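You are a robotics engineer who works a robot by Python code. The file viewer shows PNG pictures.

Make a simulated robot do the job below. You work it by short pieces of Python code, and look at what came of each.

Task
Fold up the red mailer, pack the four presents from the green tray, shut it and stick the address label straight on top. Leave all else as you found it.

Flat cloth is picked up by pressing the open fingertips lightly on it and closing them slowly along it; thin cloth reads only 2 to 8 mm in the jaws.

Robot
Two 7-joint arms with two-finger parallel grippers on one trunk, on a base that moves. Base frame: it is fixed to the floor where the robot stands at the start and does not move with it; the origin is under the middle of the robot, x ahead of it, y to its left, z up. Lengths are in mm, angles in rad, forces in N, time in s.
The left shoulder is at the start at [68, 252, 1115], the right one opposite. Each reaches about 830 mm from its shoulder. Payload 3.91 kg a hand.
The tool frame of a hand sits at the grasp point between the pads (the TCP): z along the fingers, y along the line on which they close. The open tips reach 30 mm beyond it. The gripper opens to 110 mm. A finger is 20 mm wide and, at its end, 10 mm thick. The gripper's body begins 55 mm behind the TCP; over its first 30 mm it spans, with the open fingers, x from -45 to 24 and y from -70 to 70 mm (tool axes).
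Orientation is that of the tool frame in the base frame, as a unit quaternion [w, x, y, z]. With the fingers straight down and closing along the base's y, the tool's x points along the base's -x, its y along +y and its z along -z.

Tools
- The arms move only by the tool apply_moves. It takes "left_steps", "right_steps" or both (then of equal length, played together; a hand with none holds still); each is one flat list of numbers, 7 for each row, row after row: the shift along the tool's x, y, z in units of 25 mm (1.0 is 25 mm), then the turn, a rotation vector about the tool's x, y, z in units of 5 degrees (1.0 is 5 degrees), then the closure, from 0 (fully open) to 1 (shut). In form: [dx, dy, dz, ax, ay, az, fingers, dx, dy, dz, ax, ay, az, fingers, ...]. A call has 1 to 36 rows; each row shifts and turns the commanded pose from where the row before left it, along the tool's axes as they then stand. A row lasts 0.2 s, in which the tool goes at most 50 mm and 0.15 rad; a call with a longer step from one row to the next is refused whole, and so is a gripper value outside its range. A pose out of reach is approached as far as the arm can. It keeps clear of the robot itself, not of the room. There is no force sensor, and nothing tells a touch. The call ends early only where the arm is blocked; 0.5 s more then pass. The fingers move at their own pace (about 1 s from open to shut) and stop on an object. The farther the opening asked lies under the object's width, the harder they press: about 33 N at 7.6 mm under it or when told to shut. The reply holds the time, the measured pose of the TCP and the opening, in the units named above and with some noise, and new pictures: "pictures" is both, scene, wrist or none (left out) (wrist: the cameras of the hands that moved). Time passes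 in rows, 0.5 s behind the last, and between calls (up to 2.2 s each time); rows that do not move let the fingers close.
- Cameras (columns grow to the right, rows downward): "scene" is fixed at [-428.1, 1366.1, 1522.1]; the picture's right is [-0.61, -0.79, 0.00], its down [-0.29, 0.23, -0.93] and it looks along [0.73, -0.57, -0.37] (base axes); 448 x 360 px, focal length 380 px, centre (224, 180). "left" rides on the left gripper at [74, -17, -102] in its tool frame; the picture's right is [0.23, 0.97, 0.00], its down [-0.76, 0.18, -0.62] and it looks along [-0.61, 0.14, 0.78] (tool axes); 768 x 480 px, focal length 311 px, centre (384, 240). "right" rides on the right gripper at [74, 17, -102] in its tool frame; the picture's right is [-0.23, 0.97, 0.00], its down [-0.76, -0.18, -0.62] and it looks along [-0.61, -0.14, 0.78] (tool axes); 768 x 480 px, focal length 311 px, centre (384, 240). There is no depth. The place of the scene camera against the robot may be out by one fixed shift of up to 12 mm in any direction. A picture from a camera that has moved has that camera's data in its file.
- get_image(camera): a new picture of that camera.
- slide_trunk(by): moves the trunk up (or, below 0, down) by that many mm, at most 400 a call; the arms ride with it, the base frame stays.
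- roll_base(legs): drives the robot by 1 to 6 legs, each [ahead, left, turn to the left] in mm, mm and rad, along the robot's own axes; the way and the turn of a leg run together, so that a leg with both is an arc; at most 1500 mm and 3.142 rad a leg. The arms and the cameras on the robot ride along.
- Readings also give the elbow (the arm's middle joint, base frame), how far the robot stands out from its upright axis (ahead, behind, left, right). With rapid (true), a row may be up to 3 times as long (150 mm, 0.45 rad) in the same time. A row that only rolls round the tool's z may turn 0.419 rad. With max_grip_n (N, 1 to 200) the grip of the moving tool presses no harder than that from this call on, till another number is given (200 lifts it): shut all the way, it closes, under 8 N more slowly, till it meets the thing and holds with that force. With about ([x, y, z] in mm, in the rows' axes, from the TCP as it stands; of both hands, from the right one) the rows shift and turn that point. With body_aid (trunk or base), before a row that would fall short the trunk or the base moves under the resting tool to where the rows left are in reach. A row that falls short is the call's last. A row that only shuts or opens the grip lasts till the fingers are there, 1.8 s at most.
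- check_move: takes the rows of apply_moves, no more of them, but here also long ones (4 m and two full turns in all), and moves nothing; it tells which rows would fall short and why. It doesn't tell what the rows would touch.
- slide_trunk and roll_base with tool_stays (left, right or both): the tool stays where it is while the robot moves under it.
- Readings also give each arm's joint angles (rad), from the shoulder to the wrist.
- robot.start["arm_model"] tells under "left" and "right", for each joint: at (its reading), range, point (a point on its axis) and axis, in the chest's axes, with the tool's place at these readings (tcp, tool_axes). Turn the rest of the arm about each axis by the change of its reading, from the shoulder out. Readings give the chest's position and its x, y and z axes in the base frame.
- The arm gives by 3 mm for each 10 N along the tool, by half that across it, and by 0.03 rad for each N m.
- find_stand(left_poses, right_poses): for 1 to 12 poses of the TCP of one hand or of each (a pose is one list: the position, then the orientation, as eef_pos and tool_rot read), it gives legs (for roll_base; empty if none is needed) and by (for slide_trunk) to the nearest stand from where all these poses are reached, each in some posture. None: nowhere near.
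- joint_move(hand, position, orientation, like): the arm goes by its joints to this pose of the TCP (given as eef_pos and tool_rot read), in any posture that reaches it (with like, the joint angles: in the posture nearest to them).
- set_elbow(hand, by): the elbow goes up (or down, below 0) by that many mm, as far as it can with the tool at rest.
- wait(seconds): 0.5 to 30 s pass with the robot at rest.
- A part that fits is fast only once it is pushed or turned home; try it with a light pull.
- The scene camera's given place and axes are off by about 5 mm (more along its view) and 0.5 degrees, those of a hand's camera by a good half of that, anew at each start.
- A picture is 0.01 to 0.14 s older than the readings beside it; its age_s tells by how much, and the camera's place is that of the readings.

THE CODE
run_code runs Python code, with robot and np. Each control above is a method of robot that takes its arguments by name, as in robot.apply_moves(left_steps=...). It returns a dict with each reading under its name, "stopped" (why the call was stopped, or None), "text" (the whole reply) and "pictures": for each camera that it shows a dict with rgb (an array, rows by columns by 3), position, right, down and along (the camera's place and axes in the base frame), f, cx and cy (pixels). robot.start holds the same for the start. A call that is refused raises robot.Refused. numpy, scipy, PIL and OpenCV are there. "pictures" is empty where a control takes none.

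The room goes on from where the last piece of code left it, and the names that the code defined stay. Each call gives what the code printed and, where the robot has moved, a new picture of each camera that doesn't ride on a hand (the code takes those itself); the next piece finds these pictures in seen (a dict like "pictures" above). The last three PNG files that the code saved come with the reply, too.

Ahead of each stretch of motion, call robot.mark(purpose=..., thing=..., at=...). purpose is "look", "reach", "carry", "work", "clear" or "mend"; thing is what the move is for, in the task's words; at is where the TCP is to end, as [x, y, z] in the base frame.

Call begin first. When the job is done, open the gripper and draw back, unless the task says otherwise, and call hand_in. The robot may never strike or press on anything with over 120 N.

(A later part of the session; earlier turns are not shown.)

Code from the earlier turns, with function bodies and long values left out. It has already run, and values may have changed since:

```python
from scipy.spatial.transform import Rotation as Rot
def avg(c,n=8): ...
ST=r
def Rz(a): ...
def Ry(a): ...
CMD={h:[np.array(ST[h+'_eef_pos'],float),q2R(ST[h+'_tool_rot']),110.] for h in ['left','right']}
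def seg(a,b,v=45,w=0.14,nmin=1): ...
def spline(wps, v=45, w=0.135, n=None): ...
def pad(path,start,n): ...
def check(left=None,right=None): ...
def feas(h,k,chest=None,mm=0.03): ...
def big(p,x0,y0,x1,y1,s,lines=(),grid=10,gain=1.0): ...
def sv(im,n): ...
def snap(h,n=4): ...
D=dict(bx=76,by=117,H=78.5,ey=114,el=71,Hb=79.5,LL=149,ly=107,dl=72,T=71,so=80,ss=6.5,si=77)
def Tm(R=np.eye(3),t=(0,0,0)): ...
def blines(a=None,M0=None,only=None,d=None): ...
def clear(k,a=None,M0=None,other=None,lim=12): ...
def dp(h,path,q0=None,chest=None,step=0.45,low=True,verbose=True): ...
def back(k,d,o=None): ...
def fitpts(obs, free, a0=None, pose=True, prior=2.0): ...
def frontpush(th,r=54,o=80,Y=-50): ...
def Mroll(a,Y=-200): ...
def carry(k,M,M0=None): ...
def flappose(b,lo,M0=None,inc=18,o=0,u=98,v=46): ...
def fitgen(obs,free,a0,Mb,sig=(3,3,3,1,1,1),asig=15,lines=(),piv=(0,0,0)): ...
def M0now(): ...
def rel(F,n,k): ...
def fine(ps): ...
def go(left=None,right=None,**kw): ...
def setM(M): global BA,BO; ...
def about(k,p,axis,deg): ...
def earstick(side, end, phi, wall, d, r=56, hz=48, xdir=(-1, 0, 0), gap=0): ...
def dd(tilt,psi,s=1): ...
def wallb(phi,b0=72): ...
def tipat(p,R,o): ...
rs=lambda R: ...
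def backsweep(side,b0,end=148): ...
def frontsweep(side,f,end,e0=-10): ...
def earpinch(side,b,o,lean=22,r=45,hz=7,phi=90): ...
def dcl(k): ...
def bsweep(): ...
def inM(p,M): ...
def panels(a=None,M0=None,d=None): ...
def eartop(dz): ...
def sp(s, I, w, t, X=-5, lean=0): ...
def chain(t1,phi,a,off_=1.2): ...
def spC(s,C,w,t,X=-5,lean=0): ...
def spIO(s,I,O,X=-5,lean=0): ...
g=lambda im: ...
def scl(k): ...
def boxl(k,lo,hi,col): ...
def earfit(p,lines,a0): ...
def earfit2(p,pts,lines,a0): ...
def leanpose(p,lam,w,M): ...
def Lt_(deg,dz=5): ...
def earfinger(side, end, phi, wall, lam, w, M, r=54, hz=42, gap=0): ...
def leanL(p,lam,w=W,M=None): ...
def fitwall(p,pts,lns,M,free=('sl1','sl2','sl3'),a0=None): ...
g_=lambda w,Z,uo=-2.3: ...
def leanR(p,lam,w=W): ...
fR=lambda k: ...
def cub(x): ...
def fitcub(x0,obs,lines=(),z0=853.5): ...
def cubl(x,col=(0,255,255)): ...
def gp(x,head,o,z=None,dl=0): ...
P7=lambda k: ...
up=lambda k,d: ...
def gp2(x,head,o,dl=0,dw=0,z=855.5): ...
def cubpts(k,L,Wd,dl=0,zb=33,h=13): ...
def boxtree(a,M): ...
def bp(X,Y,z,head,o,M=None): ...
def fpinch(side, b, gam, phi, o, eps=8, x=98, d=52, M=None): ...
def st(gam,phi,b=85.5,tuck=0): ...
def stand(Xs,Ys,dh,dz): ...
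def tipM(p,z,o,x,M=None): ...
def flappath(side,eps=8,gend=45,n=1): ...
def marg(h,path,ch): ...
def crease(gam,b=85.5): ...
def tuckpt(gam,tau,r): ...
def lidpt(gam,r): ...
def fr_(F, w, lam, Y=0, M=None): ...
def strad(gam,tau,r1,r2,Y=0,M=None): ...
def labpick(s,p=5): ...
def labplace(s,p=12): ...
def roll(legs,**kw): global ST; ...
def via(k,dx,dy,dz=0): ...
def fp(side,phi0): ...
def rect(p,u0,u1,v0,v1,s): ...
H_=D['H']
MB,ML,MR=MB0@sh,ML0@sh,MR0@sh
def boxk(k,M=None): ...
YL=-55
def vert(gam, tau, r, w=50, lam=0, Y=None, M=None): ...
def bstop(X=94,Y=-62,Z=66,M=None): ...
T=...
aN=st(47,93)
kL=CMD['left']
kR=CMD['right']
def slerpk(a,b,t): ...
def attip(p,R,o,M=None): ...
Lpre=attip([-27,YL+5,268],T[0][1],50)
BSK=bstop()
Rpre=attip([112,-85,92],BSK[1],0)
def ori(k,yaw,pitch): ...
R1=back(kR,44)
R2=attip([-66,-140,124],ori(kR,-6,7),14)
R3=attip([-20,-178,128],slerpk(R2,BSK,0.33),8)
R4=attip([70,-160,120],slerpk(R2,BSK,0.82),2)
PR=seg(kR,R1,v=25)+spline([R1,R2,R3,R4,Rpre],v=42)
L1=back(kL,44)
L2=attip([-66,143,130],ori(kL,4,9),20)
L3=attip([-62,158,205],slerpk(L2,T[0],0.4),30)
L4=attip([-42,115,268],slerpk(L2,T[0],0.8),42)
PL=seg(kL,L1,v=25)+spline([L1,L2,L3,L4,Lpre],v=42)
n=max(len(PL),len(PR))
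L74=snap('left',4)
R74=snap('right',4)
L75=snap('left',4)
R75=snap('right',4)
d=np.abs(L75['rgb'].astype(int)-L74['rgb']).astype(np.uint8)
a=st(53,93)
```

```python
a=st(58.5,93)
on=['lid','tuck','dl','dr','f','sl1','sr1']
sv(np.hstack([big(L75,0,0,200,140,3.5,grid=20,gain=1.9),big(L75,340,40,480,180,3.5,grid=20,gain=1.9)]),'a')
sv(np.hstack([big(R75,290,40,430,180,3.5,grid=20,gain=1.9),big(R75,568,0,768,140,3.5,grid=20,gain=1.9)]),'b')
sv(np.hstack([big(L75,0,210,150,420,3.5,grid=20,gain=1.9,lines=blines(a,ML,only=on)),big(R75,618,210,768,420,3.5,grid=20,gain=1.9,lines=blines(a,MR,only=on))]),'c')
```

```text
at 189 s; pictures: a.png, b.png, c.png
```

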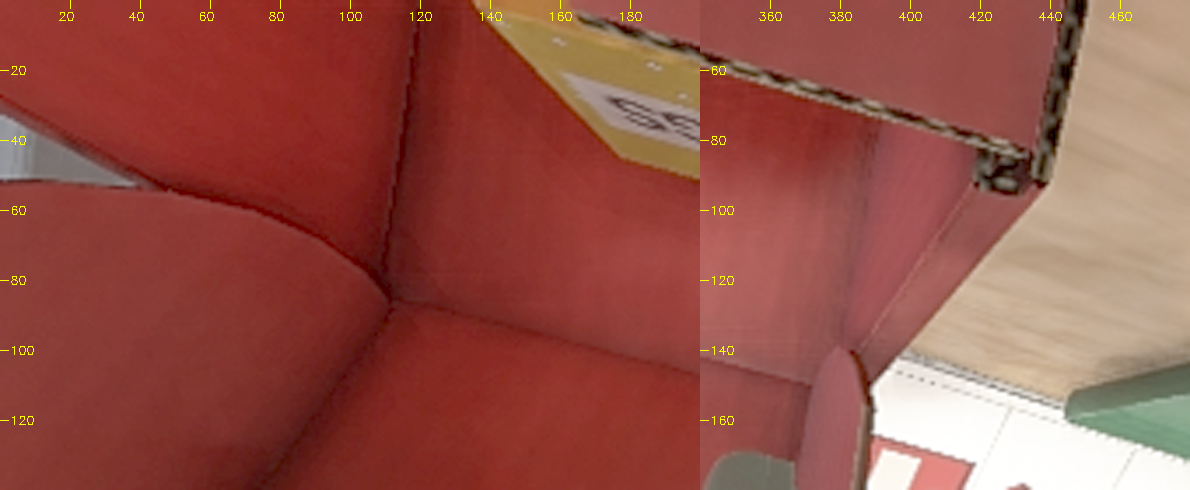

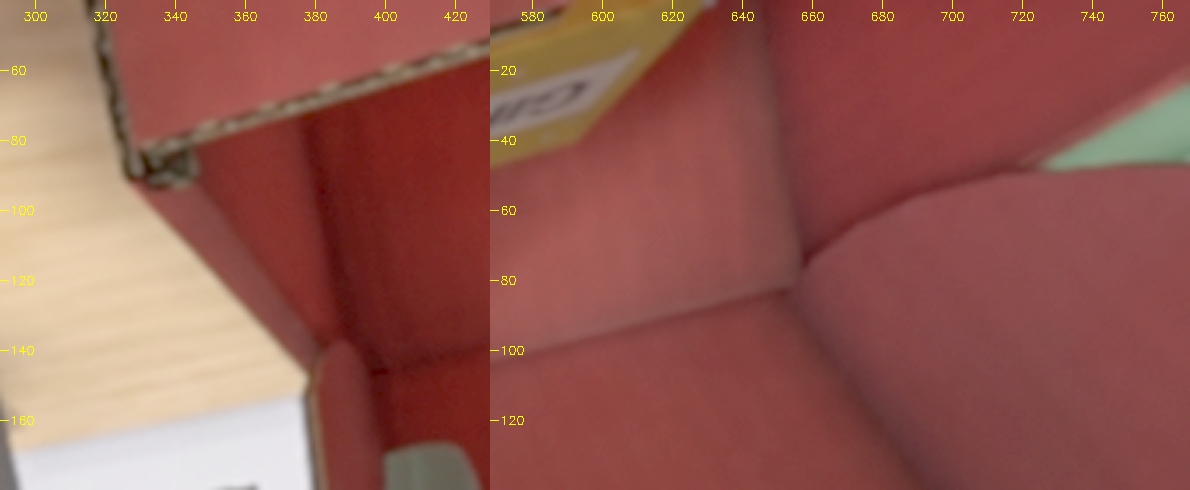

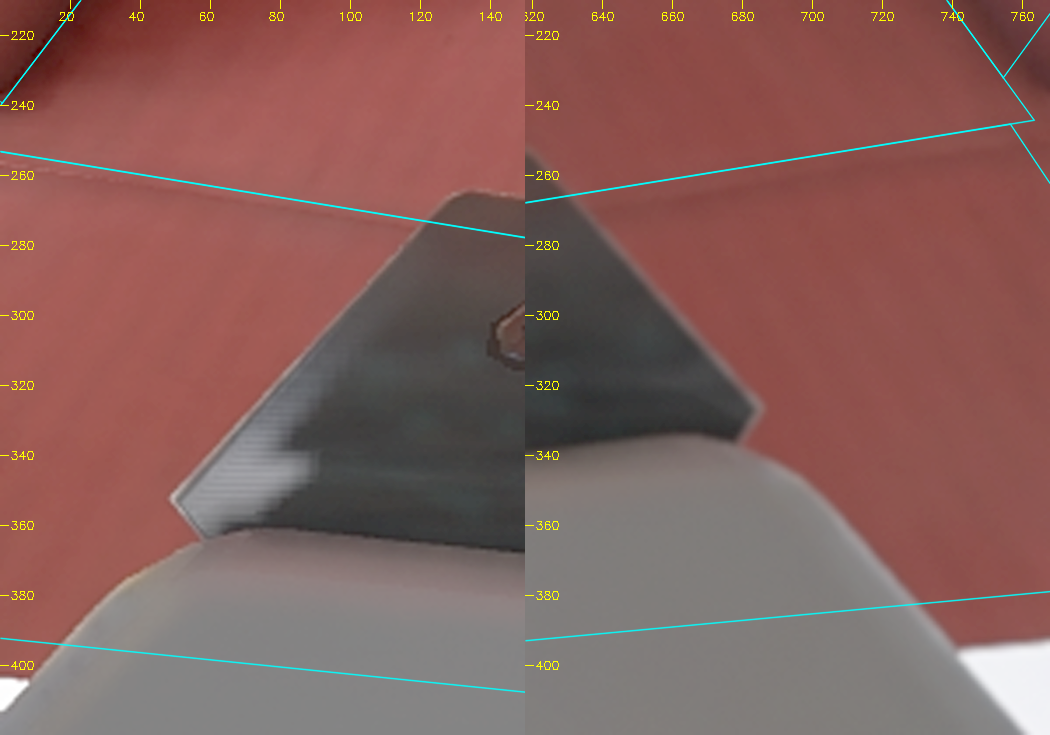

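```python
oL=[(L75,'sl1',(-77,79),(437,91)),(L75,'lid',(0,-107),(112,85.5))]
lL=[(L75,'f',(-H_,-100),(-H_,100),uv) for uv in [(340,56.5),(420,80.5),(165,5),(200,15)]]+[(L75,'sl1',(-77,0),(-77,79),uv) for uv in [(447,42),(441,70)]]+[(L75,'sl1',(-77,79.5),(77,79.5),uv) for uv in [(414,118),(391,146)]]+[(L75,'lid',(0,-100),(0,100),uv) for uv in [(200,107),(368,149.5)]]+[(L75,'lid',(150,-100),(150,100),uv) for uv in [(2,256.5),(112,275)]]+[(L75,'tuck',(71.5,-80),(71.5,80),(4,403.5))]+[(L75,'lid',(0,-106),(150,-106),uv) for uv in [(77,138),(2,236)]]+[(L75,'sr2',(-73,-6.5),(73,-6.5),uv) for uv in [(2,30),(40,51)]]
oR=[(R75,'sr1',(-77,-79),(328.5,90)),(R75,'lid',(0,107),(654,82))]
lR=[(R75,'f',(-H_,-100),(-H_,100),uv) for uv in [(345,78.5),(428,54),(570,9)]]+[(R75,'sr1',(-77,0),(-77,-79),uv) for uv in [(318.5,42),(324,70)]]+[(R75,'sr1',(-77,-79.5),(77,-79.5),uv) for uv in [(378,145),(350,114.5)]]+[(R75,'lid',(0,-100),(0,100),uv) for uv in [(400,146),(570,103)]]+[(R75,'lid',(150,-100),(150,100),uv) for uv in [(642,270),(755,250.5)]]+[(R75,'tuck',(71.5,-80),(71.5,80),uv) for uv in [(745,394.5),(766,393)]]+[(R75,'lid',(0,106),(150,106),uv) for uv in [(693,138),(765,232)]]+[(R75,'sl2',(-73,6.5),(73,6.5),uv) for uv in [(765,21),(730,42)]]
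for sig in ((6,6,.3,.1,.1,2),(6,6,3,1,2,2)):
    print(sig)
    aL,M1=fitgen(oL,['f','b','lid','tuck'],st(59,93),ML,sig=sig,lines=lL,asig=5)
    aR,M2=fitgen(oR,['f','b','lid','tuck'],st(59,93),MR,sig=sig,lines=lR,asig=5)
    a3,M3=fitgen(oL+oR,['f','b','lid','tuck'],st(59,93),MB,sig=sig,lines=lL+lR,asig=5)
    for a_ in (aL,aR,a3): print('gam',round(180-a_['b']-a_['lid'],1))
```

```text
(6, 6, 0.3, 0.1, 0.1, 2)
pose [-2.9  2.4 -0.  -0.   0.  -0.4] {'f': 86.1, 'b': 87.7, 'lid': 33.5, 'tuck': 0.9} res [-0.4 -0.2  0.5  0.5 -0.1 -0.   0.3  0.   0.3  0.1  0.2 -0.4 -0.7 -0.6
 -0.9 -0.4  0.8 -0.9 -0.4  0.5  0.8]
pose [-1.1  0.9  0.6  0.  -0.  -0.2] {'f': 85.8, 'b': 90.6, 'lid': 30.9, 'tuck': 1.1} res [-0.  -0.2 -0.5 -1.5 -0.3  0.5 -0.1 -0.5  0.1  0.5  0.4 -0.1  0.7  0.6
 -0.4  0.8  1.   0.7  0.1 -1.  -1.5]
pose [-3.1  1.7  0.4 -0.   0.   0. ] {'f': 86.0, 'b': 89.9, 'lid': 31.5, 'tuck': 0.6} res [-1.3 -0.4  1.4  1.2 -0.1 -1.7 -0.6 -1.8 -0.6 -0.  -0.8 -0.9 -0.5 -0.6
  0.4  0.8 -0.9 -0.4 -1.8 -1.6 -0.9 -0.5 -0.5  0.1  0.5  0.5  1.4  0.6
 -0.3  0.3  0.7  0.9  0.2  0.9  0.7 -0.2  1.1  1.3  0.8  0.1 -1.2 -1.7]
gam 58.7
gam 58.5
gam 58.7
(6, 6, 3, 1, 2, 2)
pose [-4.   2.1  0.2 -0.2  0.4 -0.3] {'f': 85.8, 'b': 87.5, 'lid': 34.1, 'tuck': 0.9} res [-0.4 -0.   0.4  0.4 -0.   0.3  0.  -0.2  0.3  0.2  0.2 -0.6 -0.5  0.1
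 -0.8 -0.2  0.8 -0.9 -0.3  0.   0.5]
pose [-2.6  1.4  1.5  0.2  0.1 -0.2] {'f': 85.4, 'b': 89.3, 'lid': 32.8, 'tuck': 0.4} res [-0.   0.  -0.5 -0.  -0.1  0.6 -0.4 -0.4  0.1  0.5  0.3 -0.5 -0.2  0.2
 -0.9  0.2  0.4  0.5  0.2  0.3 -0.4]
pose [-4.5  1.7  0.8 -0.   0.3  0. ] {'f': 85.5, 'b': 89.1, 'lid': 32.5, 'tuck': 0.5} res [-0.9  0.5  1.4  1.5 -0.4 -0.6 -0.5 -1.8 -0.5  0.1 -0.8 -0.9 -0.  -0.2
  0.8  0.9 -1.1 -0.4 -1.9 -1.8 -1.  -0.4 -0.4 -0.5  0.1  0.4  1.3  0.6
 -0.8 -0.2  0.6  0.4 -0.   0.8  0.6 -0.2  1.1  1.3  0.8  0.2 -0.8 -1.4]
gam 58.4
gam 57.9
gam 58.4
at 189 s; pictures: none, as the robot has not moved
```

```python
ML=ML@Tm(Rz(-0.3),(-3,2.2,0));MR=MR@Tm(Rz(-0.2),(-1.8,1.1,0.5));MB=MB@Tm(Rz(-0.1),(-3,1.7,0.3))
from scipy.optimize import brentq
W=62
def crease(gam,b=85.5):
    h=np.array([76.2+78.8*np.cos(np.radians(b)),78.8*np.sin(np.radians(b))]);return h+150*np.array([-np.cos(np.radians(gam)),np.sin(np.radians(gam))])
def tuckpt(gam,tau,r,b=85.5):
    a=np.radians(gam-tau);return crease(gam,b)+r*np.array([-np.cos(a),np.sin(a)])+1.2*np.array([np.sin(a),np.cos(a)])
def lidpt(gam,r,b=85.5):
    a=np.radians(gam);return crease(gam,b)-r*np.array([-np.cos(a),np.sin(a)])+1.2*np.array([np.sin(a),np.cos(a)])
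def outer(gam,tau,r,b=88,M=None): return fr_(tuckpt(gam,tau,r,b)+[9,0],W,0,YL,M)
def inner(gam,tau,r,gap,b=85.5,M=None):
    F=tuckpt(gam,tau,r,b);n=np.array([np.sin(np.radians(gam)),np.cos(np.radians(gam))]);P0=lidpt(gam,0,b)
    f=lambda l:(F+W*np.array([np.cos(np.radians(l)),np.sin(np.radians(l))])-P0)@n-gap
    l=max(0,brentq(f,-40,90-gam));return fr_(F,W,l,YL,M)
def rear(gam,r2,lam,b=85.5,M=None):
    l=np.radians(lam);return fr_(lidpt(gam,r2,b)-W*np.array([np.cos(l),np.sin(l)]),W,lam,YL,M)
def mkT(M): return [outer(58.6,0,64,88.5,M),outer(55,18,63,M=M),outer(47,30,62,M=M),inner(41,42,52,5,87,M),inner(39,60,51,5,86,M),inner(36,80,49,4,M=M),inner(33,100,46,0,M=M),inner(27,102,45,0,M=M),inner(21,96,43,0,M=M),rear(10,48,7,M=M),rear(-1,48,-7,87,M)]
T=mkT(ML)
for k in T: print(boxk(k,ML)[:2],feas('left',k)[:40])
aN=st(58.6,92,b=88.5)
kL=CMD['left'];kR=CMD['right']
Lpre=attip(boxk(T[0],ML)[0]+[12,4,22],T[0][1],W,ML)
L2=attip([-62,143,132],ori(kL,4,9),22)
L3=attip([-48,160,210],slerpk(L2,T[0],0.4),36)
L4=attip([-12,120,280],slerpk(L2,T[0],0.8),52)
PL=spline([kL,L2,L3,L4,Lpre],v=42)
BSK=bstop(93.5);Rpre=attip([112,-85,92],BSK[1],0,MR)
R2=attip([-62,-140,124],ori(kR,-6,7),14)
R3=attip([-22,-184,126],slerpk(R2,BSK,0.33),8)
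R4=attip([70,-162,120],slerpk(R2,BSK,0.82),2)
PR=spline([kR,R2,R3,R4,Rpre],v=42)
n=max(len(PL),len(PR));print(len(PL),len(PR))
for i,(l,r) in enumerate(zip(pad(PL,kL,n),pad(PR,kR,n))):
    print(i,boxk(l)[0],clear(l,aN,MB,other=r,lim=25),'|',boxk(r)[0],clear(r,aN,MB,lim=25))
dp('left',PL+seg(Lpre,T[0])+spline(T),np.array(ST['left_joint angles']));dp('right',PR+seg(Rpre,BSK),np.array(ST['right_joint angles']))
check(PL+seg(Lpre,T[0])+spline(T),PR+seg(Rpre,BSK))
for k in T: print(clear(k,dict(aN,lid=150,tuck=0,dl=0,dr=0) if False else aN,MB,other=BSK,lim=-99))
print(clear(BSK,st(40,92),MR,lim=30),'|',clear(BSK,aN,MR,lim=30))
```

```text
(array([  7.8, -55. , 262.1]), array([-0.,  0., -1.])) d=627 psi 80..160 best m=0.16 psi=104 q=
(array([-16.7, -55. , 240.5]), array([-0.,  0., -1.])) d=601 psi 80..168 best m=0.27 psi=108 q=
(array([-42.3, -55. , 207.7]), array([-0.,  0., -1.])) d=570 psi 76..164 best m=0.35 psi=108 q=
(array([-53.9, -55. , 177.4]), array([-0.,  0., -1.])) d=553 psi 72..164 best m=0.38 psi=104 q=
(array([-52.9, -55. , 163.6]), array([ 0.25,  0.  , -0.97])) d=507 psi 68..152 best m=0.44 psi=104 q=
(array([-46.6, -55. , 145.8]), array([ 0.39,  0.  , -0.92])) d=482 psi 68..152 best m=0.45 psi=104 q=
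(array([-32.7, -55. , 126.9]), array([ 0.27,  0.  , -0.96])) d=511 psi 64..160 best m=0.43 psi=100 q=
(array([-35. , -55. , 114.2]), array([ 0.34,  0.  , -0.94])) d=495 psi 64..160 best m=0.45 psi=96 q=[
(array([-41.7, -55. , 103.9]), array([ 0.41,  0.  , -0.91])) d=477 psi 64..160 best m=0.45 psi=100 q=
(array([-48.6, -55. ,  93.7]), array([ 0.12,  0.  , -0.99])) d=521 psi 60..168 best m=0.43 psi=96 q=[
(array([-52.5, -55. ,  81.9]), array([-0.12, -0.  , -0.99])) d=560 psi 60..160 best m=0.37 psi=96 q=[
17 11
0 [-62.2 137.3 131. ] dl/fing 17, other 117 | [ -63.3 -135.1  124.6] dr/fing 21
1 [-60.5 148.  137. ] dl/fing 23, other 159 | [ -54.3 -155.   123.5] 
2 [-58.  153.8 148.7] other 195 | [ -41.4 -172.3  125. ] 
3 [-55.3 157.8 163.8] other 220 | [ -25.7 -183.1  126.1] 
4 [-52.6 160.1 180.5] other 237 | [  -7.  -185.3  125.2] 
5 [-50.1 160.8 197. ] other 253 | [  15.  -183.9  124.1] 
6 [-47.8 159.8 211.4] other 269 | [  37.7 -178.9  122.7] 
7 [-44.3 156.8 226.2] other 283 | [  58.3 -170.2  121.2] 
8 [-39.  151.5 242.4] other 293 | [  77.  -154.4  117.9] 
9 [-32.2 144.3 257.9] other 277 | [  96.7 -120.3  105.5] lid/fing 25, dr/fing 25, sr1/fing 24
10 [-24.5 135.4 270.7] tuck/fing 20, other 260 | [112.7 -84.5  92.1] 
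11 [-16.1 125.2 278.5] tuck/fing 16, other 250 | [112.7 -84.5  92.1] 
12 [ -5.1 104.7 281.1] tuck/fing 11, other 225 | [112.7 -84.5  92.1] 
13 [  3.1  66.2 282.3] tuck/fing 11, other 186 | [112.7 -84.5  92.1] 
14 [  8.7  27.  283. ] tuck/fing 14, other 150 | [112.7 -84.5  92.1] 
15 [ 13.6 -12.4 283.5] tuck/fing 18, other 118 | [112.7 -84.5  92.1] 
16 [ 18.5 -51.8 283.7] tuck/fing 21, other 89 | [112.7 -84.5  92.1] 
left row 16 out of reach d=643
right jumps 0 min margin 0.08 at 0 psi 76..112 q0 [ 2.51  0.61 -1.99  2.43  0.85 -1.52  2.04] qN [ 1.89  0.41 -1.31  0.97  2.05 -1.31  0.42] elb [ 551.   75. 1223.] [ 577.  147. 1062.]
left hand would fall short: row 17 (row 17: the arm would meet the robot's body; short by 22.0 mm and 0.035 rad; another posture of the arm reaches the last pose; with body_aid the robot looks for a place from which the rows are in reach)
other 76
other 73
other 67
other 64
other 64
other 64
other 51
other 46
other 46
other 25
other 23
b/fing 2, lid/fing 2, ebr/fing 16, dr/fing 9, sr1/fing 18, sr2/fing 17, sr3/fing 17 | b/fing 5, lid/fing 6, lid/CAM 17, ebr/fing 17, dr/fing 11, dr/CAM 17, sr1/fing 18, sr2/fing 17, sr3/fing 17
at 189 s; pictures: scene
```

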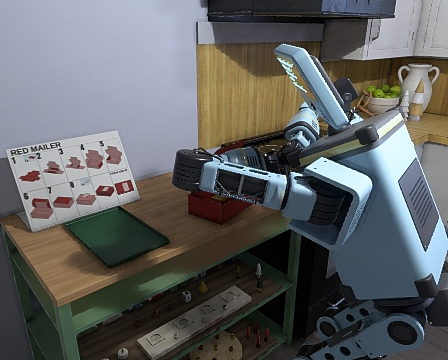

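```python
YL=-30
def outer(gam,tau,r,b=88,M=None,lam=0):
    l=np.radians(lam);return fr_(tuckpt(gam,tau,r,b)+9*np.array([np.cos(l),np.sin(l)]),W,lam,YL,M)
def mkT(M): return [outer(58.6,0,63,88.5,M,8),outer(55,18,62.5,M=M,lam=5),outer(47,30,62,M=M,lam=2),inner(41,42,52,5,87,M),inner(39,60,51,5,86,M),inner(36,80,49,4,M=M),inner(33,100,46,0,M=M),inner(27,102,45,0,M=M),inner(21,96,43,0,M=M),rear(10,48,7,M=M),rear(-1,48,-7,87,M)]
T=mkT(ML)
Lpre=attip(boxk(T[0],ML)[0]+[14,4,14],T[0][1],W,ML)
L3=attip([-48,162,212],slerpk(L2,T[0],0.4),36)
L4=attip([-2,128,282],slerpk(L2,T[0],0.8),52)
PL=spline([kL,L2,L3,L4,Lpre],v=42)
BSK=bstop(93.5,-54);Rpre=attip([112,-80,92],BSK[1],0,MR)
PR=spline([kR,R2,R3,R4,Rpre],v=42)
n=max(len(PL),len(PR));print(len(PL),len(PR))
for i,(l,r) in enumerate(zip(pad(PL,kL,n),pad(PR,kR,n))):
    if i>7: print(i,boxk(l)[0],clear(l,aN,MB,other=r,lim=25),'|',boxk(r)[0],clear(r,aN,MB,lim=25))
dp('left',PL+seg(Lpre,T[0])+spline(T),np.array(ST['left_joint angles']));dp('right',PR+seg(Rpre,BSK),np.array(ST['right_joint angles']))
check(PL+seg(Lpre,T[0])+spline(T),PR+seg(Rpre,BSK))
print([clear(k,aN,MB,other=BSK,lim=-99) for k in T])
print(clear(BSK,st(40,92),MR,lim=30),'|',clear(BSK,aN,MR,lim=30))
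```

```text
16 12
8 [-33.3 152.3 251.6] other 289 | [  64.3 -166.7  120.6] 
9 [-23.3 145.3 267.2] tuck/fing 24, other 285 | [  82.2 -145.8  115.3] 
10 [-12.4 136.9 278.2] tuck/fing 19, other 265 | [  98.8 -113.2  103.9] b/fing 22, lid/fing 23, ebr/fing 24, dr/fing 23, sr1/fing 22, sr2/fing 24
11 [ -1.5 127.5 282. ] tuck/fing 16, other 244 | [112.7 -79.5  92.1] 
12 [  9.5  94.1 281.6] tuck/fing 11, other 208 | [112.7 -79.5  92.1] 
13 [ 14.3  53.9 281.3] tuck/fing 14, other 169 | [112.7 -79.5  92.1] 
14 [ 17.6  13.6 280.9] tuck/fing 16, other 134 | [112.7 -79.5  92.1] 
15 [ 20.8 -26.9 280.4] tuck/fing 18, other 103 | [112.7 -79.5  92.1] 
left jumps 0 min margin 0.12 at 0 psi 92..112 q0 [ 2.29  0.62 -1.73  2.4   0.84 -1.64  1.86] qN [ 2.23  0.04 -1.68  1.3   1.87 -1.56 -0.34] elb [ 321.  886. 1171.] [ 421.  723. 1162.]
right jumps 0 min margin 0.08 at 0 psi 80..112 q0 [ 2.5   0.61 -1.99  2.43  0.84 -1.52  2.04] qN [ 1.92  0.41 -1.38  0.97  2.12 -1.27  0.41] elb [ 552.   76. 1223.] [ 579.  151. 1071.]
every row is in reach
['other 92', 'other 86', 'other 83', 'other 80', 'other 80', 'other 80', 'other 63', 'other 58', 'other 57', 'other 41', 'other 40']
b/fing 2, lid/fing 2, lid/CAM 29, ebr/fing 21, dr/fing 14, dr/CAM 29, sr1/fing 23, sr2/fing 21, sr3/fing 21 | b/fing 5, lid/fing 6, lid/CAM 9, ebr/fing 22, dr/fing 15, dr/CAM 9, sr1/fing 23, sr2/fing 21, sr3/fing 21
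at 189 s; pictures: scene
```

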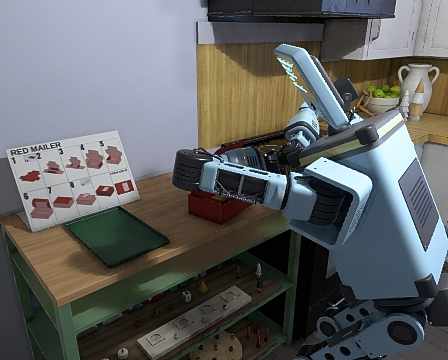

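```python
Lpre=attip(boxk(T[0],ML)[0]+[16,6,15],T[0][1],W,ML)
L3=attip([-45,163,214],slerpk(L2,T[0],0.4),36)
L4=attip([8,130,286],slerpk(L2,T[0],0.82),52)
PL=spline([kL,L2,L3,L4,Lpre],v=42)
BSK=bstop(93.5,-60);Rpre=attip([112,-84,92],BSK[1],0,MR)
PR=spline([kR,R2,R3,R4,Rpre],v=42,n=14)
print([clear(l,aN,MB,lim=25) for l in PL]);print([clear(l,aN,MB,lim=25) for l in PR])
t=check(PL,PR)
if 'every row' in t:
    robot.mark(purpose='reach',thing='red mailer tuck flap',at=[float(x) for x in Lpre[0]])
    r=go(PL,PR)
    L76=snap('left',4);R76=snap('right',4);S76=avg('scene',6)
    on=['lid','tuck','dl','dr','f','b','sl1','sr1']
    sv(big(L76,0,0,768,480,1.5,lines=blines(aN,ML,only=on),grid=50,gain=1.5),'a')
    sv(big(R76,0,0,768,480,1.5,lines=blines(aN,MR,only=on),grid=50,gain=1.5),'b')
    sv(big(S76,150,110,300,240,7,grid=10,gain=1.4),'c')
```

```text
['dl/fing 18', 'dl/fing 24', '', '', '', '', '', '', '', 'tuck/fing 23', 'tuck/fing 22', 'tuck/fing 24', 'tuck/fing 20', 'tuck/fing 21', 'tuck/fing 21', 'tuck/fing 21']
['dr/fing 18', '', '', '', '', '', '', '', '', '', '', '', 'b/fing 21, lid/fing 23, ebr/fing 23, dr/fing 23, sr1/fing 22, sr2/fing 24', '']
every row is in reach
left [ 662.   509.  1156.8] err [-4.8 -0.8 -5.7] rot err [-0.   0.2  0.2] open 64.5 q [ 2.53 -0.07 -1.59  0.91  1.86 -1.74 -0.57] elbow [401.3, 676.6, 1263.7]
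right [786.5 462.5 962.6] err [ 5.1  0.8 -1.8] rot err [-0.1 -0.  -0. ] open 0.0 q [ 2.08  0.37 -1.67  0.78  2.42 -1.3   0.24] elbow [582.3, 164.0, 1115.5]
t 192.6 chest [156.2, 396.7, 1124.5] stopped None
>> left joints allow a turn about the tool's z of: [2.443, -3.665]
>> right joints allow a turn about the tool's z of: [2.793, -3.316]
at 193 s; pictures: scene, a.png, b.png, c.png
```

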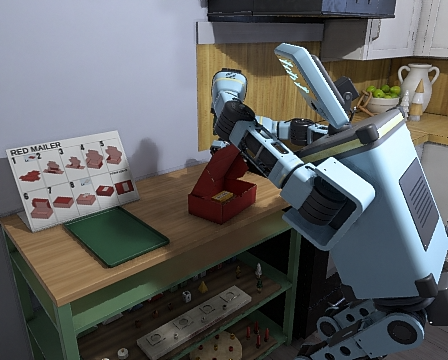

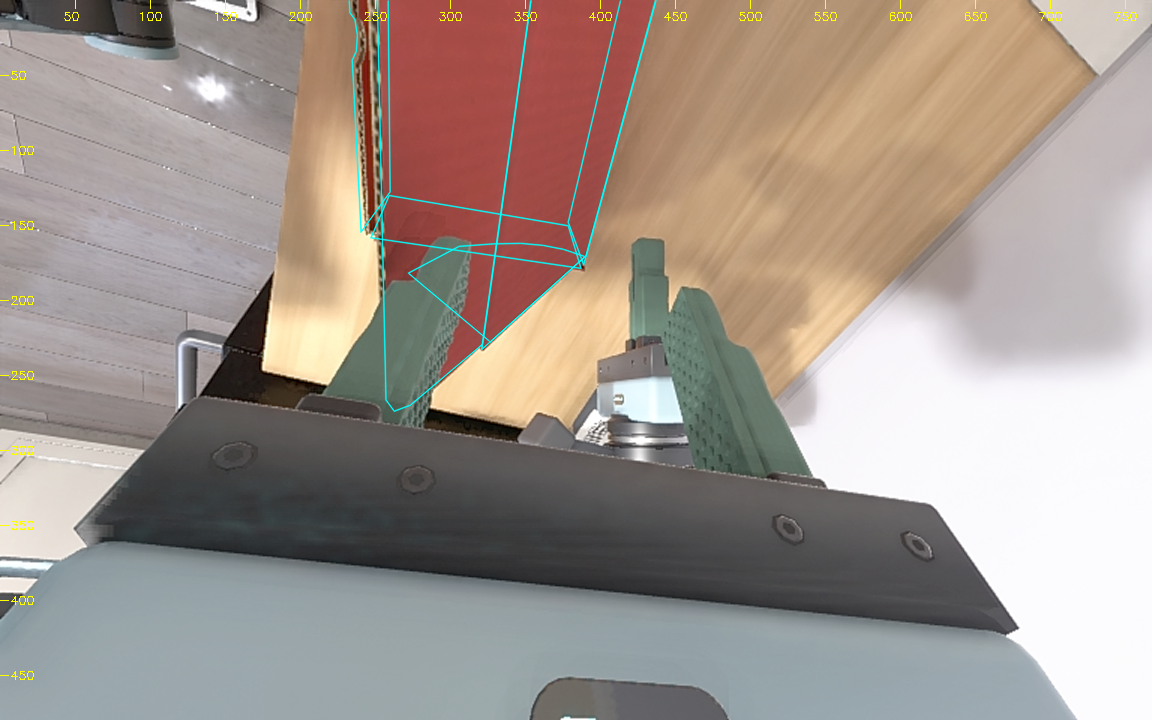

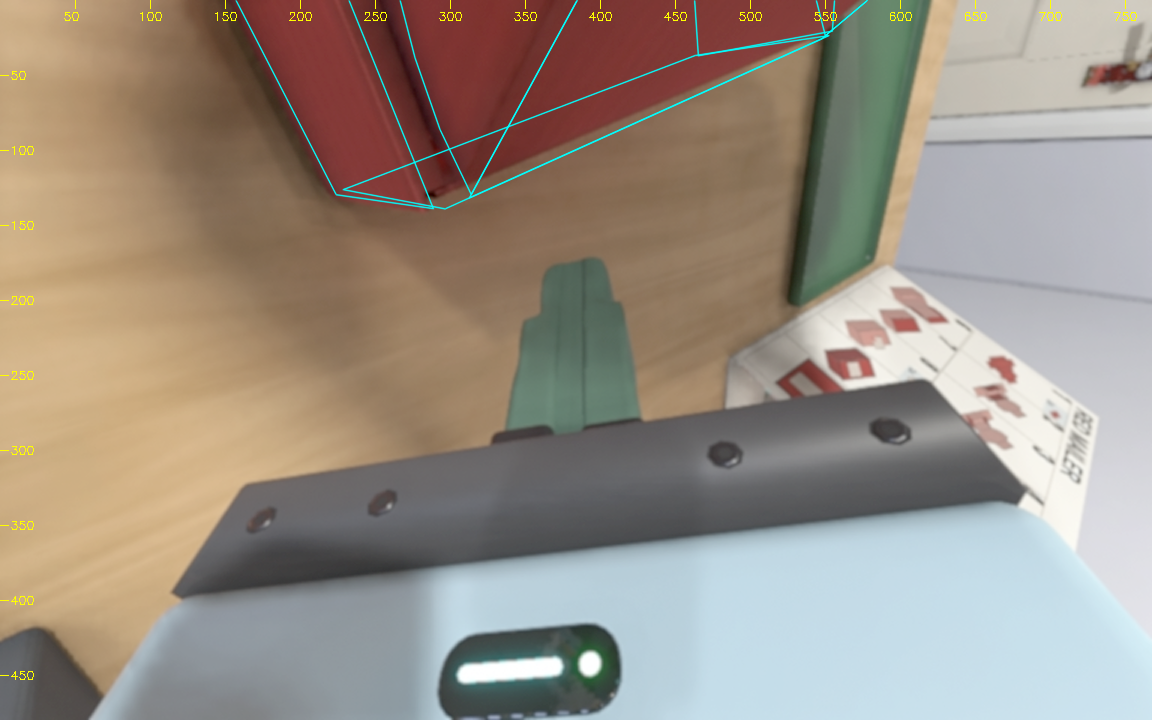

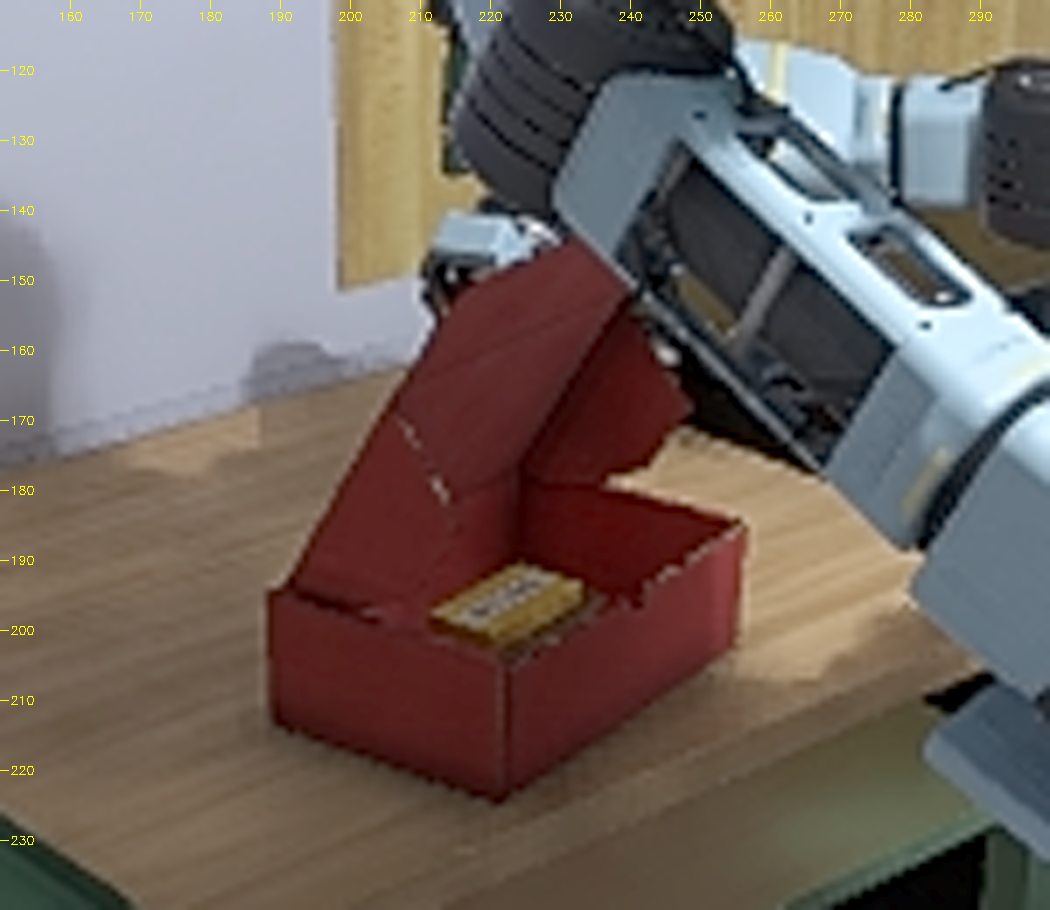

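```python
on=['lid','tuck','f','b','sr1']
sv(big(L76,220,0,460,290,3.5,grid=20,gain=1.5),'a')
sv(big(R76,200,0,560,160,3.2,grid=20,gain=1.7),'b')
```

```text
at 193 s; pictures: a.png, b.png
```

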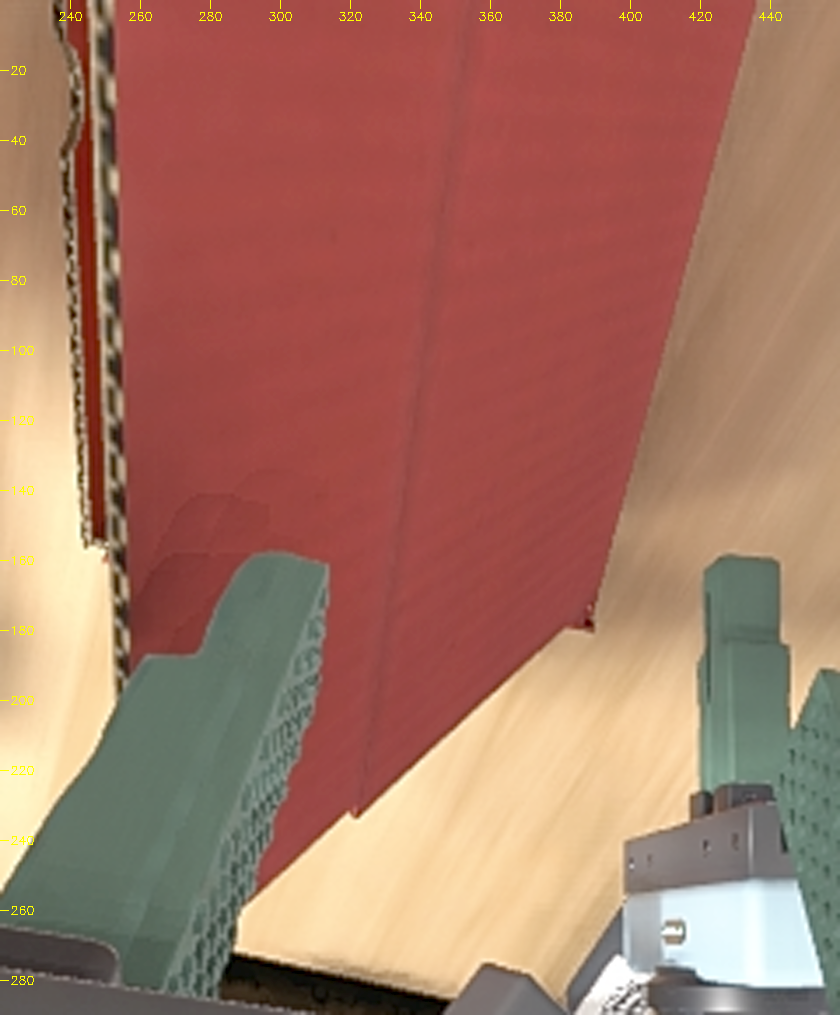

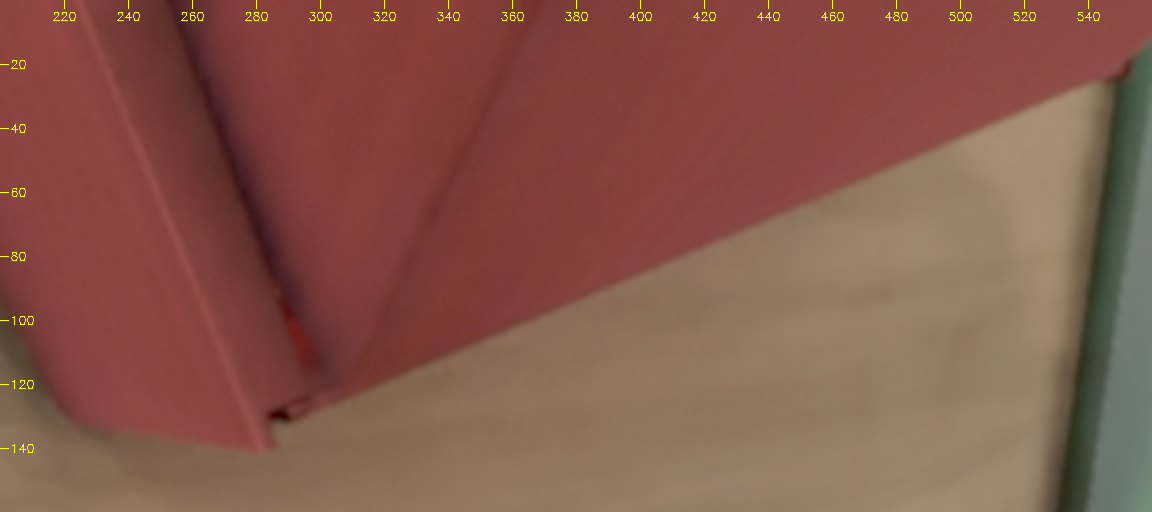

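```python
Hb=D['Hb']
oL2=[(L76,'lid',(150,-107),(321.5,233)),(L76,'sr1',(77,-79),(389,180)),(L76,'f',(-H_,-115),(245,156))]
lL2=[(L76,'tuck',(71.5,-80),(71.5,80),uv) for uv in [(249.5,10),(252.5,100),(255,190)]]+[(L76,'lid',(150,-100),(150,100),uv) for uv in [(353,10),(336,140)]]+[(L76,'b',(Hb,-100),(Hb,100),uv) for uv in [(433.5,5),(391,166)]]+[(L76,'f',(-H_,-100),(-H_,100),uv) for uv in [(239,50),(244,140)]]
oR2=[(R76,'sr1',(77,-79),(283,140)),(R76,'sr1',(77,0),(226,133)),(R76,'b',(Hb,-115),(290,128)),(R76,'sl1',(77,79),(551,24))]
lR2=[(R76,'b',(Hb,-100),(Hb,100),uv) for uv in [(340,108.5),(530,28.5)]]+[(R76,'sr1',(-77,-79.5),(77,-79.5),uv) for uv in [(226,3),(270,112)]]+[(R76,'lid',(0,-107),(150,-107),uv) for uv in [(369,3),(321,93)]]
sig=(4,4,1,.2,.2,2)
aL,M1=fitgen(oL+oL2,['f','b','lid','tuck'],aN,ML,sig=sig,lines=lL+lL2,asig=5)
aR,M2=fitgen(oR+oR2,['f','b','lid','tuck'],aN,MR,sig=sig,lines=lR+lR2,asig=5)
aL2,M1b=fitgen(oL2,['f','b','lid','tuck'],aN,ML,sig=sig,lines=lL2,asig=5)
aR2,M2b=fitgen(oR2,['f','b','lid'],aN,MR,sig=sig,lines=lR2,asig=5)
for a_ in (aL,aR,aL2,aR2): print('gam',round(180-a_['b']-a_['lid'],1))
def meas(h): return [np.array(ST[h+'_eef_pos']),Rot.from_quat(np.roll(ST[h+'_tool_rot'],-1)).as_matrix(),ST[h+'_opening']]
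print(boxk(meas('left'),M1b),boxk(meas('right'),M2b))
```

```text
pose [ 1.1  0.5 -0.2 -0.   0.   0.2] {'f': 86.2, 'b': 89.9, 'lid': 31.1, 'tuck': 1.3} res [-0.7 -0.6  0.5  0.   0.7 -0.  -0.2 -1.5 -0.7 -1.  -0.3  0.  -0.2 -0.4
 -0.1 -0.2  0.2  0.1 -0.3  0.1 -1.4 -1.  -0.1 -0.9 -0.3  0.8  1.1 -0.2
  0.1  0.1 -0.   0.9 -1.  -0.6 -0.2  0.3]
pose [ 1.1 -0.7  0.2  0.  -0.  -0.4] {'f': 85.7, 'b': 92.0, 'lid': 28.8, 'tuck': 0.7} res [-0.3 -0.4 -1.4 -1.4  3.5  1.  -3.6 -1.9 -0.3  1.3  3.4  0.1 -0.1  0.6
 -0.4 -0.6 -0.1 -0.4 -0.   0.4  0.9 -0.5 -1.2  0.2  0.4  0.  -1.1 -1.1
 -1.7  0.2 -0.3  3.6  4.2  1.5 -0.2]
pose [ 1.1 -0.2 -0.1 -0.   0.   0.3] {'f': 86.4, 'b': 90.2, 'lid': 30.5, 'tuck': 1.3} res [ 0.6  1.  -0.3 -1.  -0.3 -0.2 -0.2  0.1  0.   0.1  0.9 -0.6 -0.3 -0.4
  0.1]
pose [ 0.9 -1.4 -1.1  0.  -0.  -0.3] {'f': 84.9, 'b': 91.7, 'lid': 27.8} res [ 1.   1.1 -5.2 -1.7 -2.5  2.2  1.3 -0.1  0.3  0.1  1.3  2.   0.   0.4]
gam 59.1
gam 59.2
gam 59.2
gam 60.4
(array([ 17.7, -23.4, 276.2]), array([ 0.14,  0.  , -0.99]), array([0., 1., 0.]), 64.5) (array([116.8, -82.7,  91.2]), array([-0.06,  0.7 , -0.71]), array([-1.  , -0.05,  0.04]), 0.0)
at 193 s; pictures: none, as the robot has not moved
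```

```python
ML=M1b;MR=MR@Tm(Rz(-0.3),(1,-0.7,0));MB=MB@Tm(t=(1,0,0))
W=64.5;YL=-28
def cmp_(k,e,o): return [k[0]-np.array(e),k[1],o]
eL=np.array([-4.2,-0.7,-5.2]);eR=np.array([5,0.8,-1.8])
T=[outer(59.2,0,63,90,ML,8),outer(55.5,18,62.5,89.5,ML,5),outer(47,30,62,88.5,ML,2),inner(41,42,52,5,87.5,ML),inner(39,60,51,5,86.5,ML)]
Tc=[cmp_(k,eL,62) for k in T]
PL=spline([CMD['left']]+Tc,v=16)
BSK=bstop(93.5,-60,66,MR)
PR=seg(CMD['right'],cmp_(BSK,eR,0),v=11)
for k in PL: print(boxk(cmp_(k,-eL,W),ML)[:2])
print(len(PL),len(PR))
t=check(PL,PR)
if 'every row' in t:
    robot.mark(purpose='work',thing='red mailer tuck flap',at=[float(x) for x in T[-1][0]])
    r=go(PL,PR)
    L77=snap('left',4);R77=snap('right',4);S77=avg('scene',6)
    a=st(39,92,86.5,60)
    on=['lid','tuck','f','b','sr1']
    sv(big(L77,0,0,768,480,1.5,lines=blines(a,ML,only=on),grid=50,gain=1.5),'a')
    sv(big(R77,0,0,768,480,1.5,lines=blines(a,MR,only=on),grid=50,gain=1.5),'b')
    sv(big(S77,150,110,300,240,7,grid=10,gain=1.4),'c')
```

```text
(array([  8.2, -28.1, 267.3]), array([ 0.14, -0.  , -0.99]))
(array([ -3.3, -28.5, 257.2]), array([ 0.11,  0.  , -0.99]))
(array([-14.3, -28. , 246.7]), array([ 0.09,  0.  , -1.  ]))
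(array([-24.1, -28. , 235.3]), array([ 0.07,  0.  , -1.  ]))
(array([-33.3, -28. , 223.4]), array([ 0.05,  0.  , -1.  ]))
(array([-41. , -28. , 210.6]), array([ 0.04,  0.  , -1.  ]))
(array([-46.8, -28. , 196.9]), array([ 0.02,  0.  , -1.  ]))
(array([-51.5, -28. , 182.8]), array([ 0.01,  0.  , -1.  ]))
(array([-53.1, -28. , 170.9]), array([ 0.08,  0.  , -1.  ]))
(array([-52. , -28. , 162.3]), array([ 0.2 ,  0.  , -0.98]))
10 4
every row is in reach
left [ 597.6  483.2 1045.7] err [-1.1 -1.7 -2.2] rot err [-0.2 -0.1  0.1] open 61.8 q [ 2.43  0.1  -1.65  1.53  1.73 -1.52 -0.15] elbow [400.2, 734.5, 1228.1]
right [753.2 478.9 939.6] err [ 0.7  1.5 -0.6] rot err [-0.2 -0.2  0.2] open 0.0 q [ 2.05  0.44 -1.68  1.    2.38 -1.16  0.33] elbow [583.5, 144.1, 1104.4]
t 194.9 chest [155.6, 395.8, 1123.6] stopped None
>> left joints allow a turn about the tool's z of: [2.793, -3.491]
>> right joints allow a turn about the tool's z of: [2.793, -3.491]
at 195 s; pictures: scene, a.png, b.png, c.png
```

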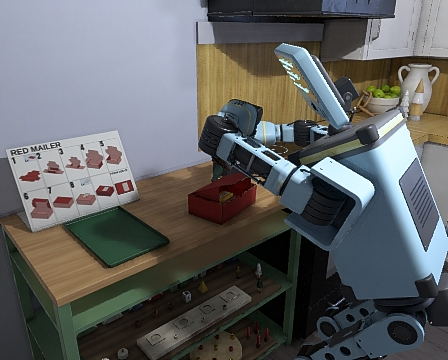

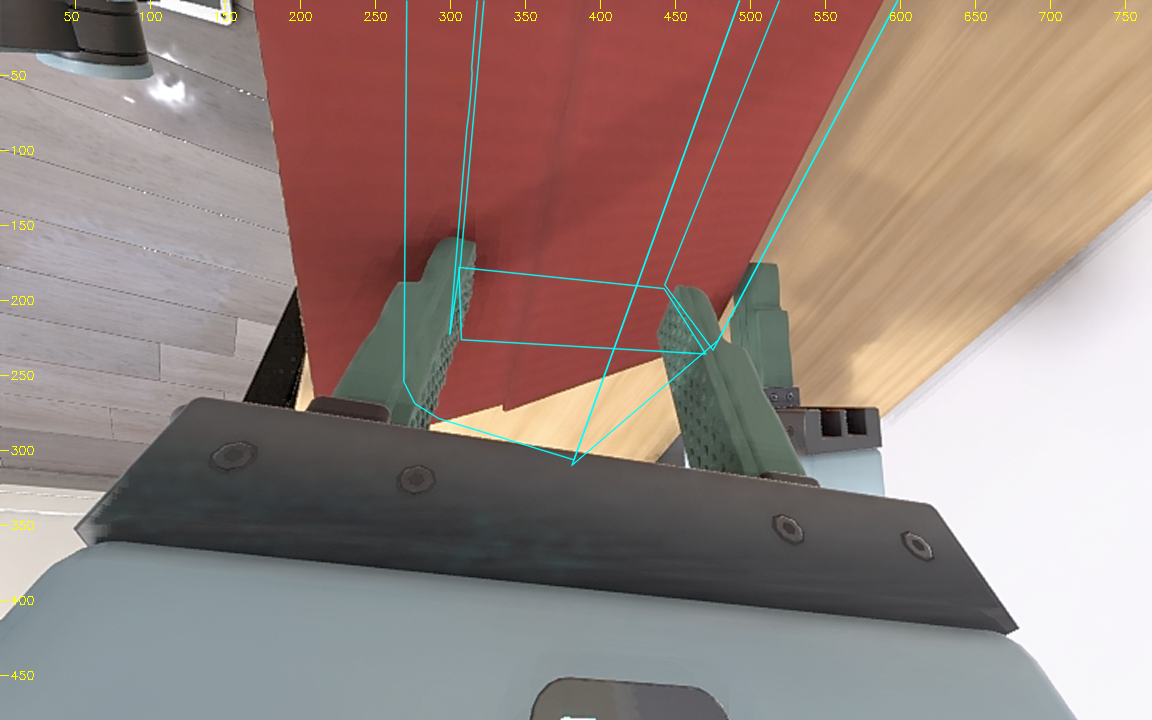

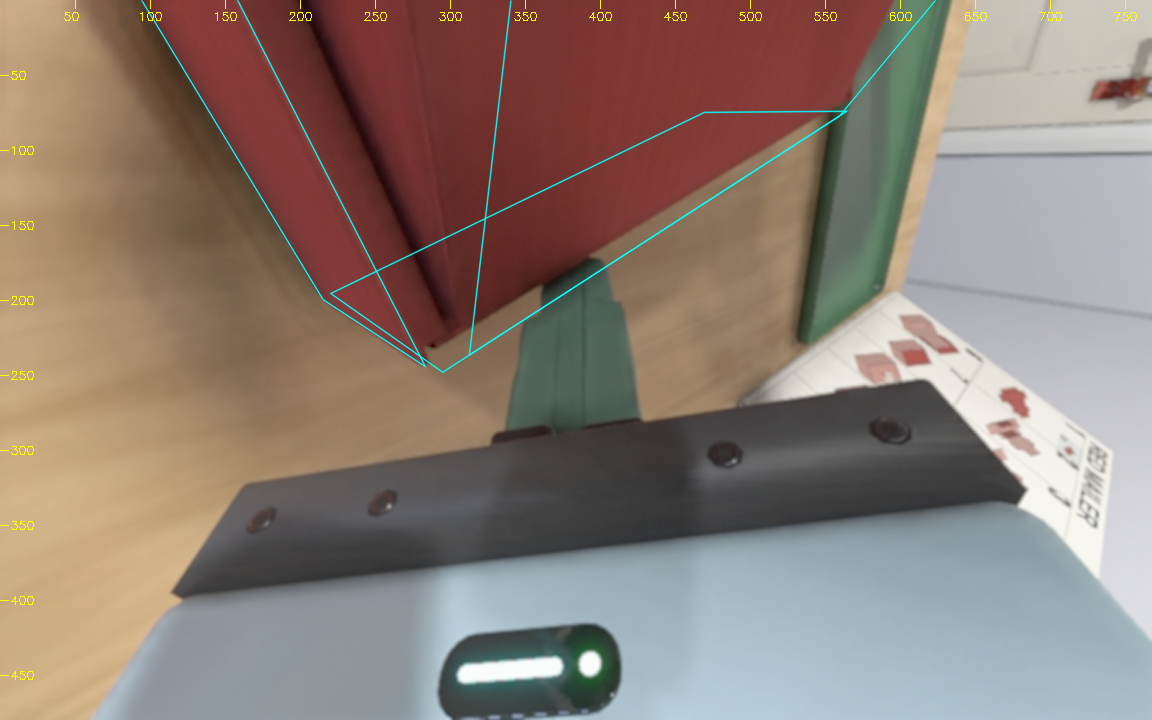

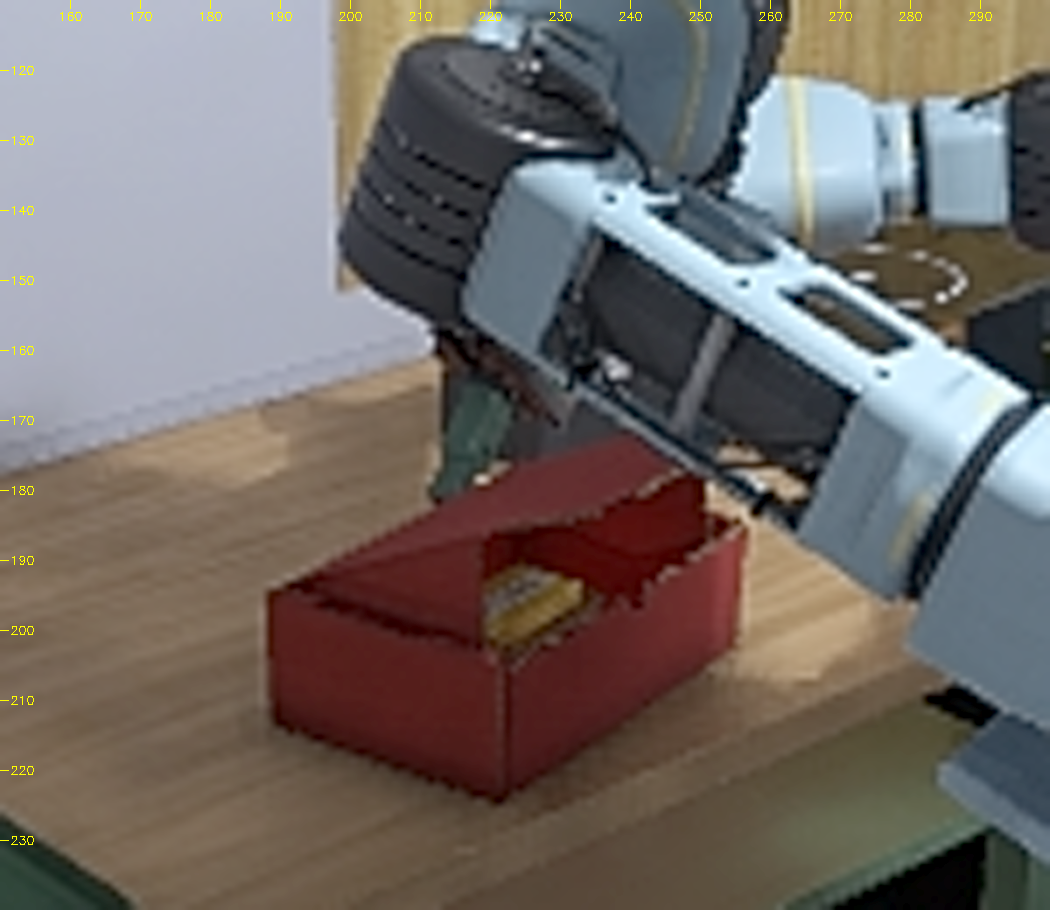

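```python
o3=[(L77,'lid',(150,-107),(335.5,273)),]
l3=[(L77,'tuck',(71.5,-80),(71.5,80),uv) for uv in [(169,5),(186,110),(204,245)]]+[(L77,'lid',(150,-100),(150,100),uv) for uv in [(387,5),(361,160),(343,235)]]+[(L77,'b',(Hb,-100),(Hb,100),uv) for uv in [(590,3),(490,187)]]+[(L77,'lid',(0,-107),(150,-107),uv) for uv in [(440,238)]]+[(L77,'tuck',(0,-103.5),(57,-101.7),uv) for uv in [(292,281)]]
aL3,M3=fitgen(o3,['b','lid','tuck'],st(26,92,88,12),ML,sig=(2,2,1,.2,.2,1),lines=l3,asig=10)
print('gam',180-aL3['b']-aL3['lid'])
print(boxk(meas('left'),M3),boxk(meas('right'),MR))
sv(big(L77,0,0,768,480,1.5,lines=blines(aL3,M3,only=on),grid=50,gain=1.5),'a')
sv(big(R77,0,0,768,480,1.5,lines=blines(aL3,MR,only=on),grid=50,gain=1.5),'b')
```

```text
pose [-0.2  0.4 -0.1  0.   0.  -0.3] {'b': 91.1, 'lid': 63.4, 'tuck': 4.3} res [-0.2  0.7 -0.1  0.7 -1.1 -1.7  2.7 -0.   1.1 -2.4 -0.3 -0.3]
gam 25.44549882116383
(array([-49. , -30.5, 165.4]), array([ 0.2 , -0.  , -0.98]), array([-0.01,  1.  , -0.  ]), 61.8) (array([ 89.6, -58.2,  67. ]), array([-0.06,  0.7 , -0.71]), array([-1.  , -0.05,  0.04]), 0.0)
at 195 s; pictures: a.png, b.png
```

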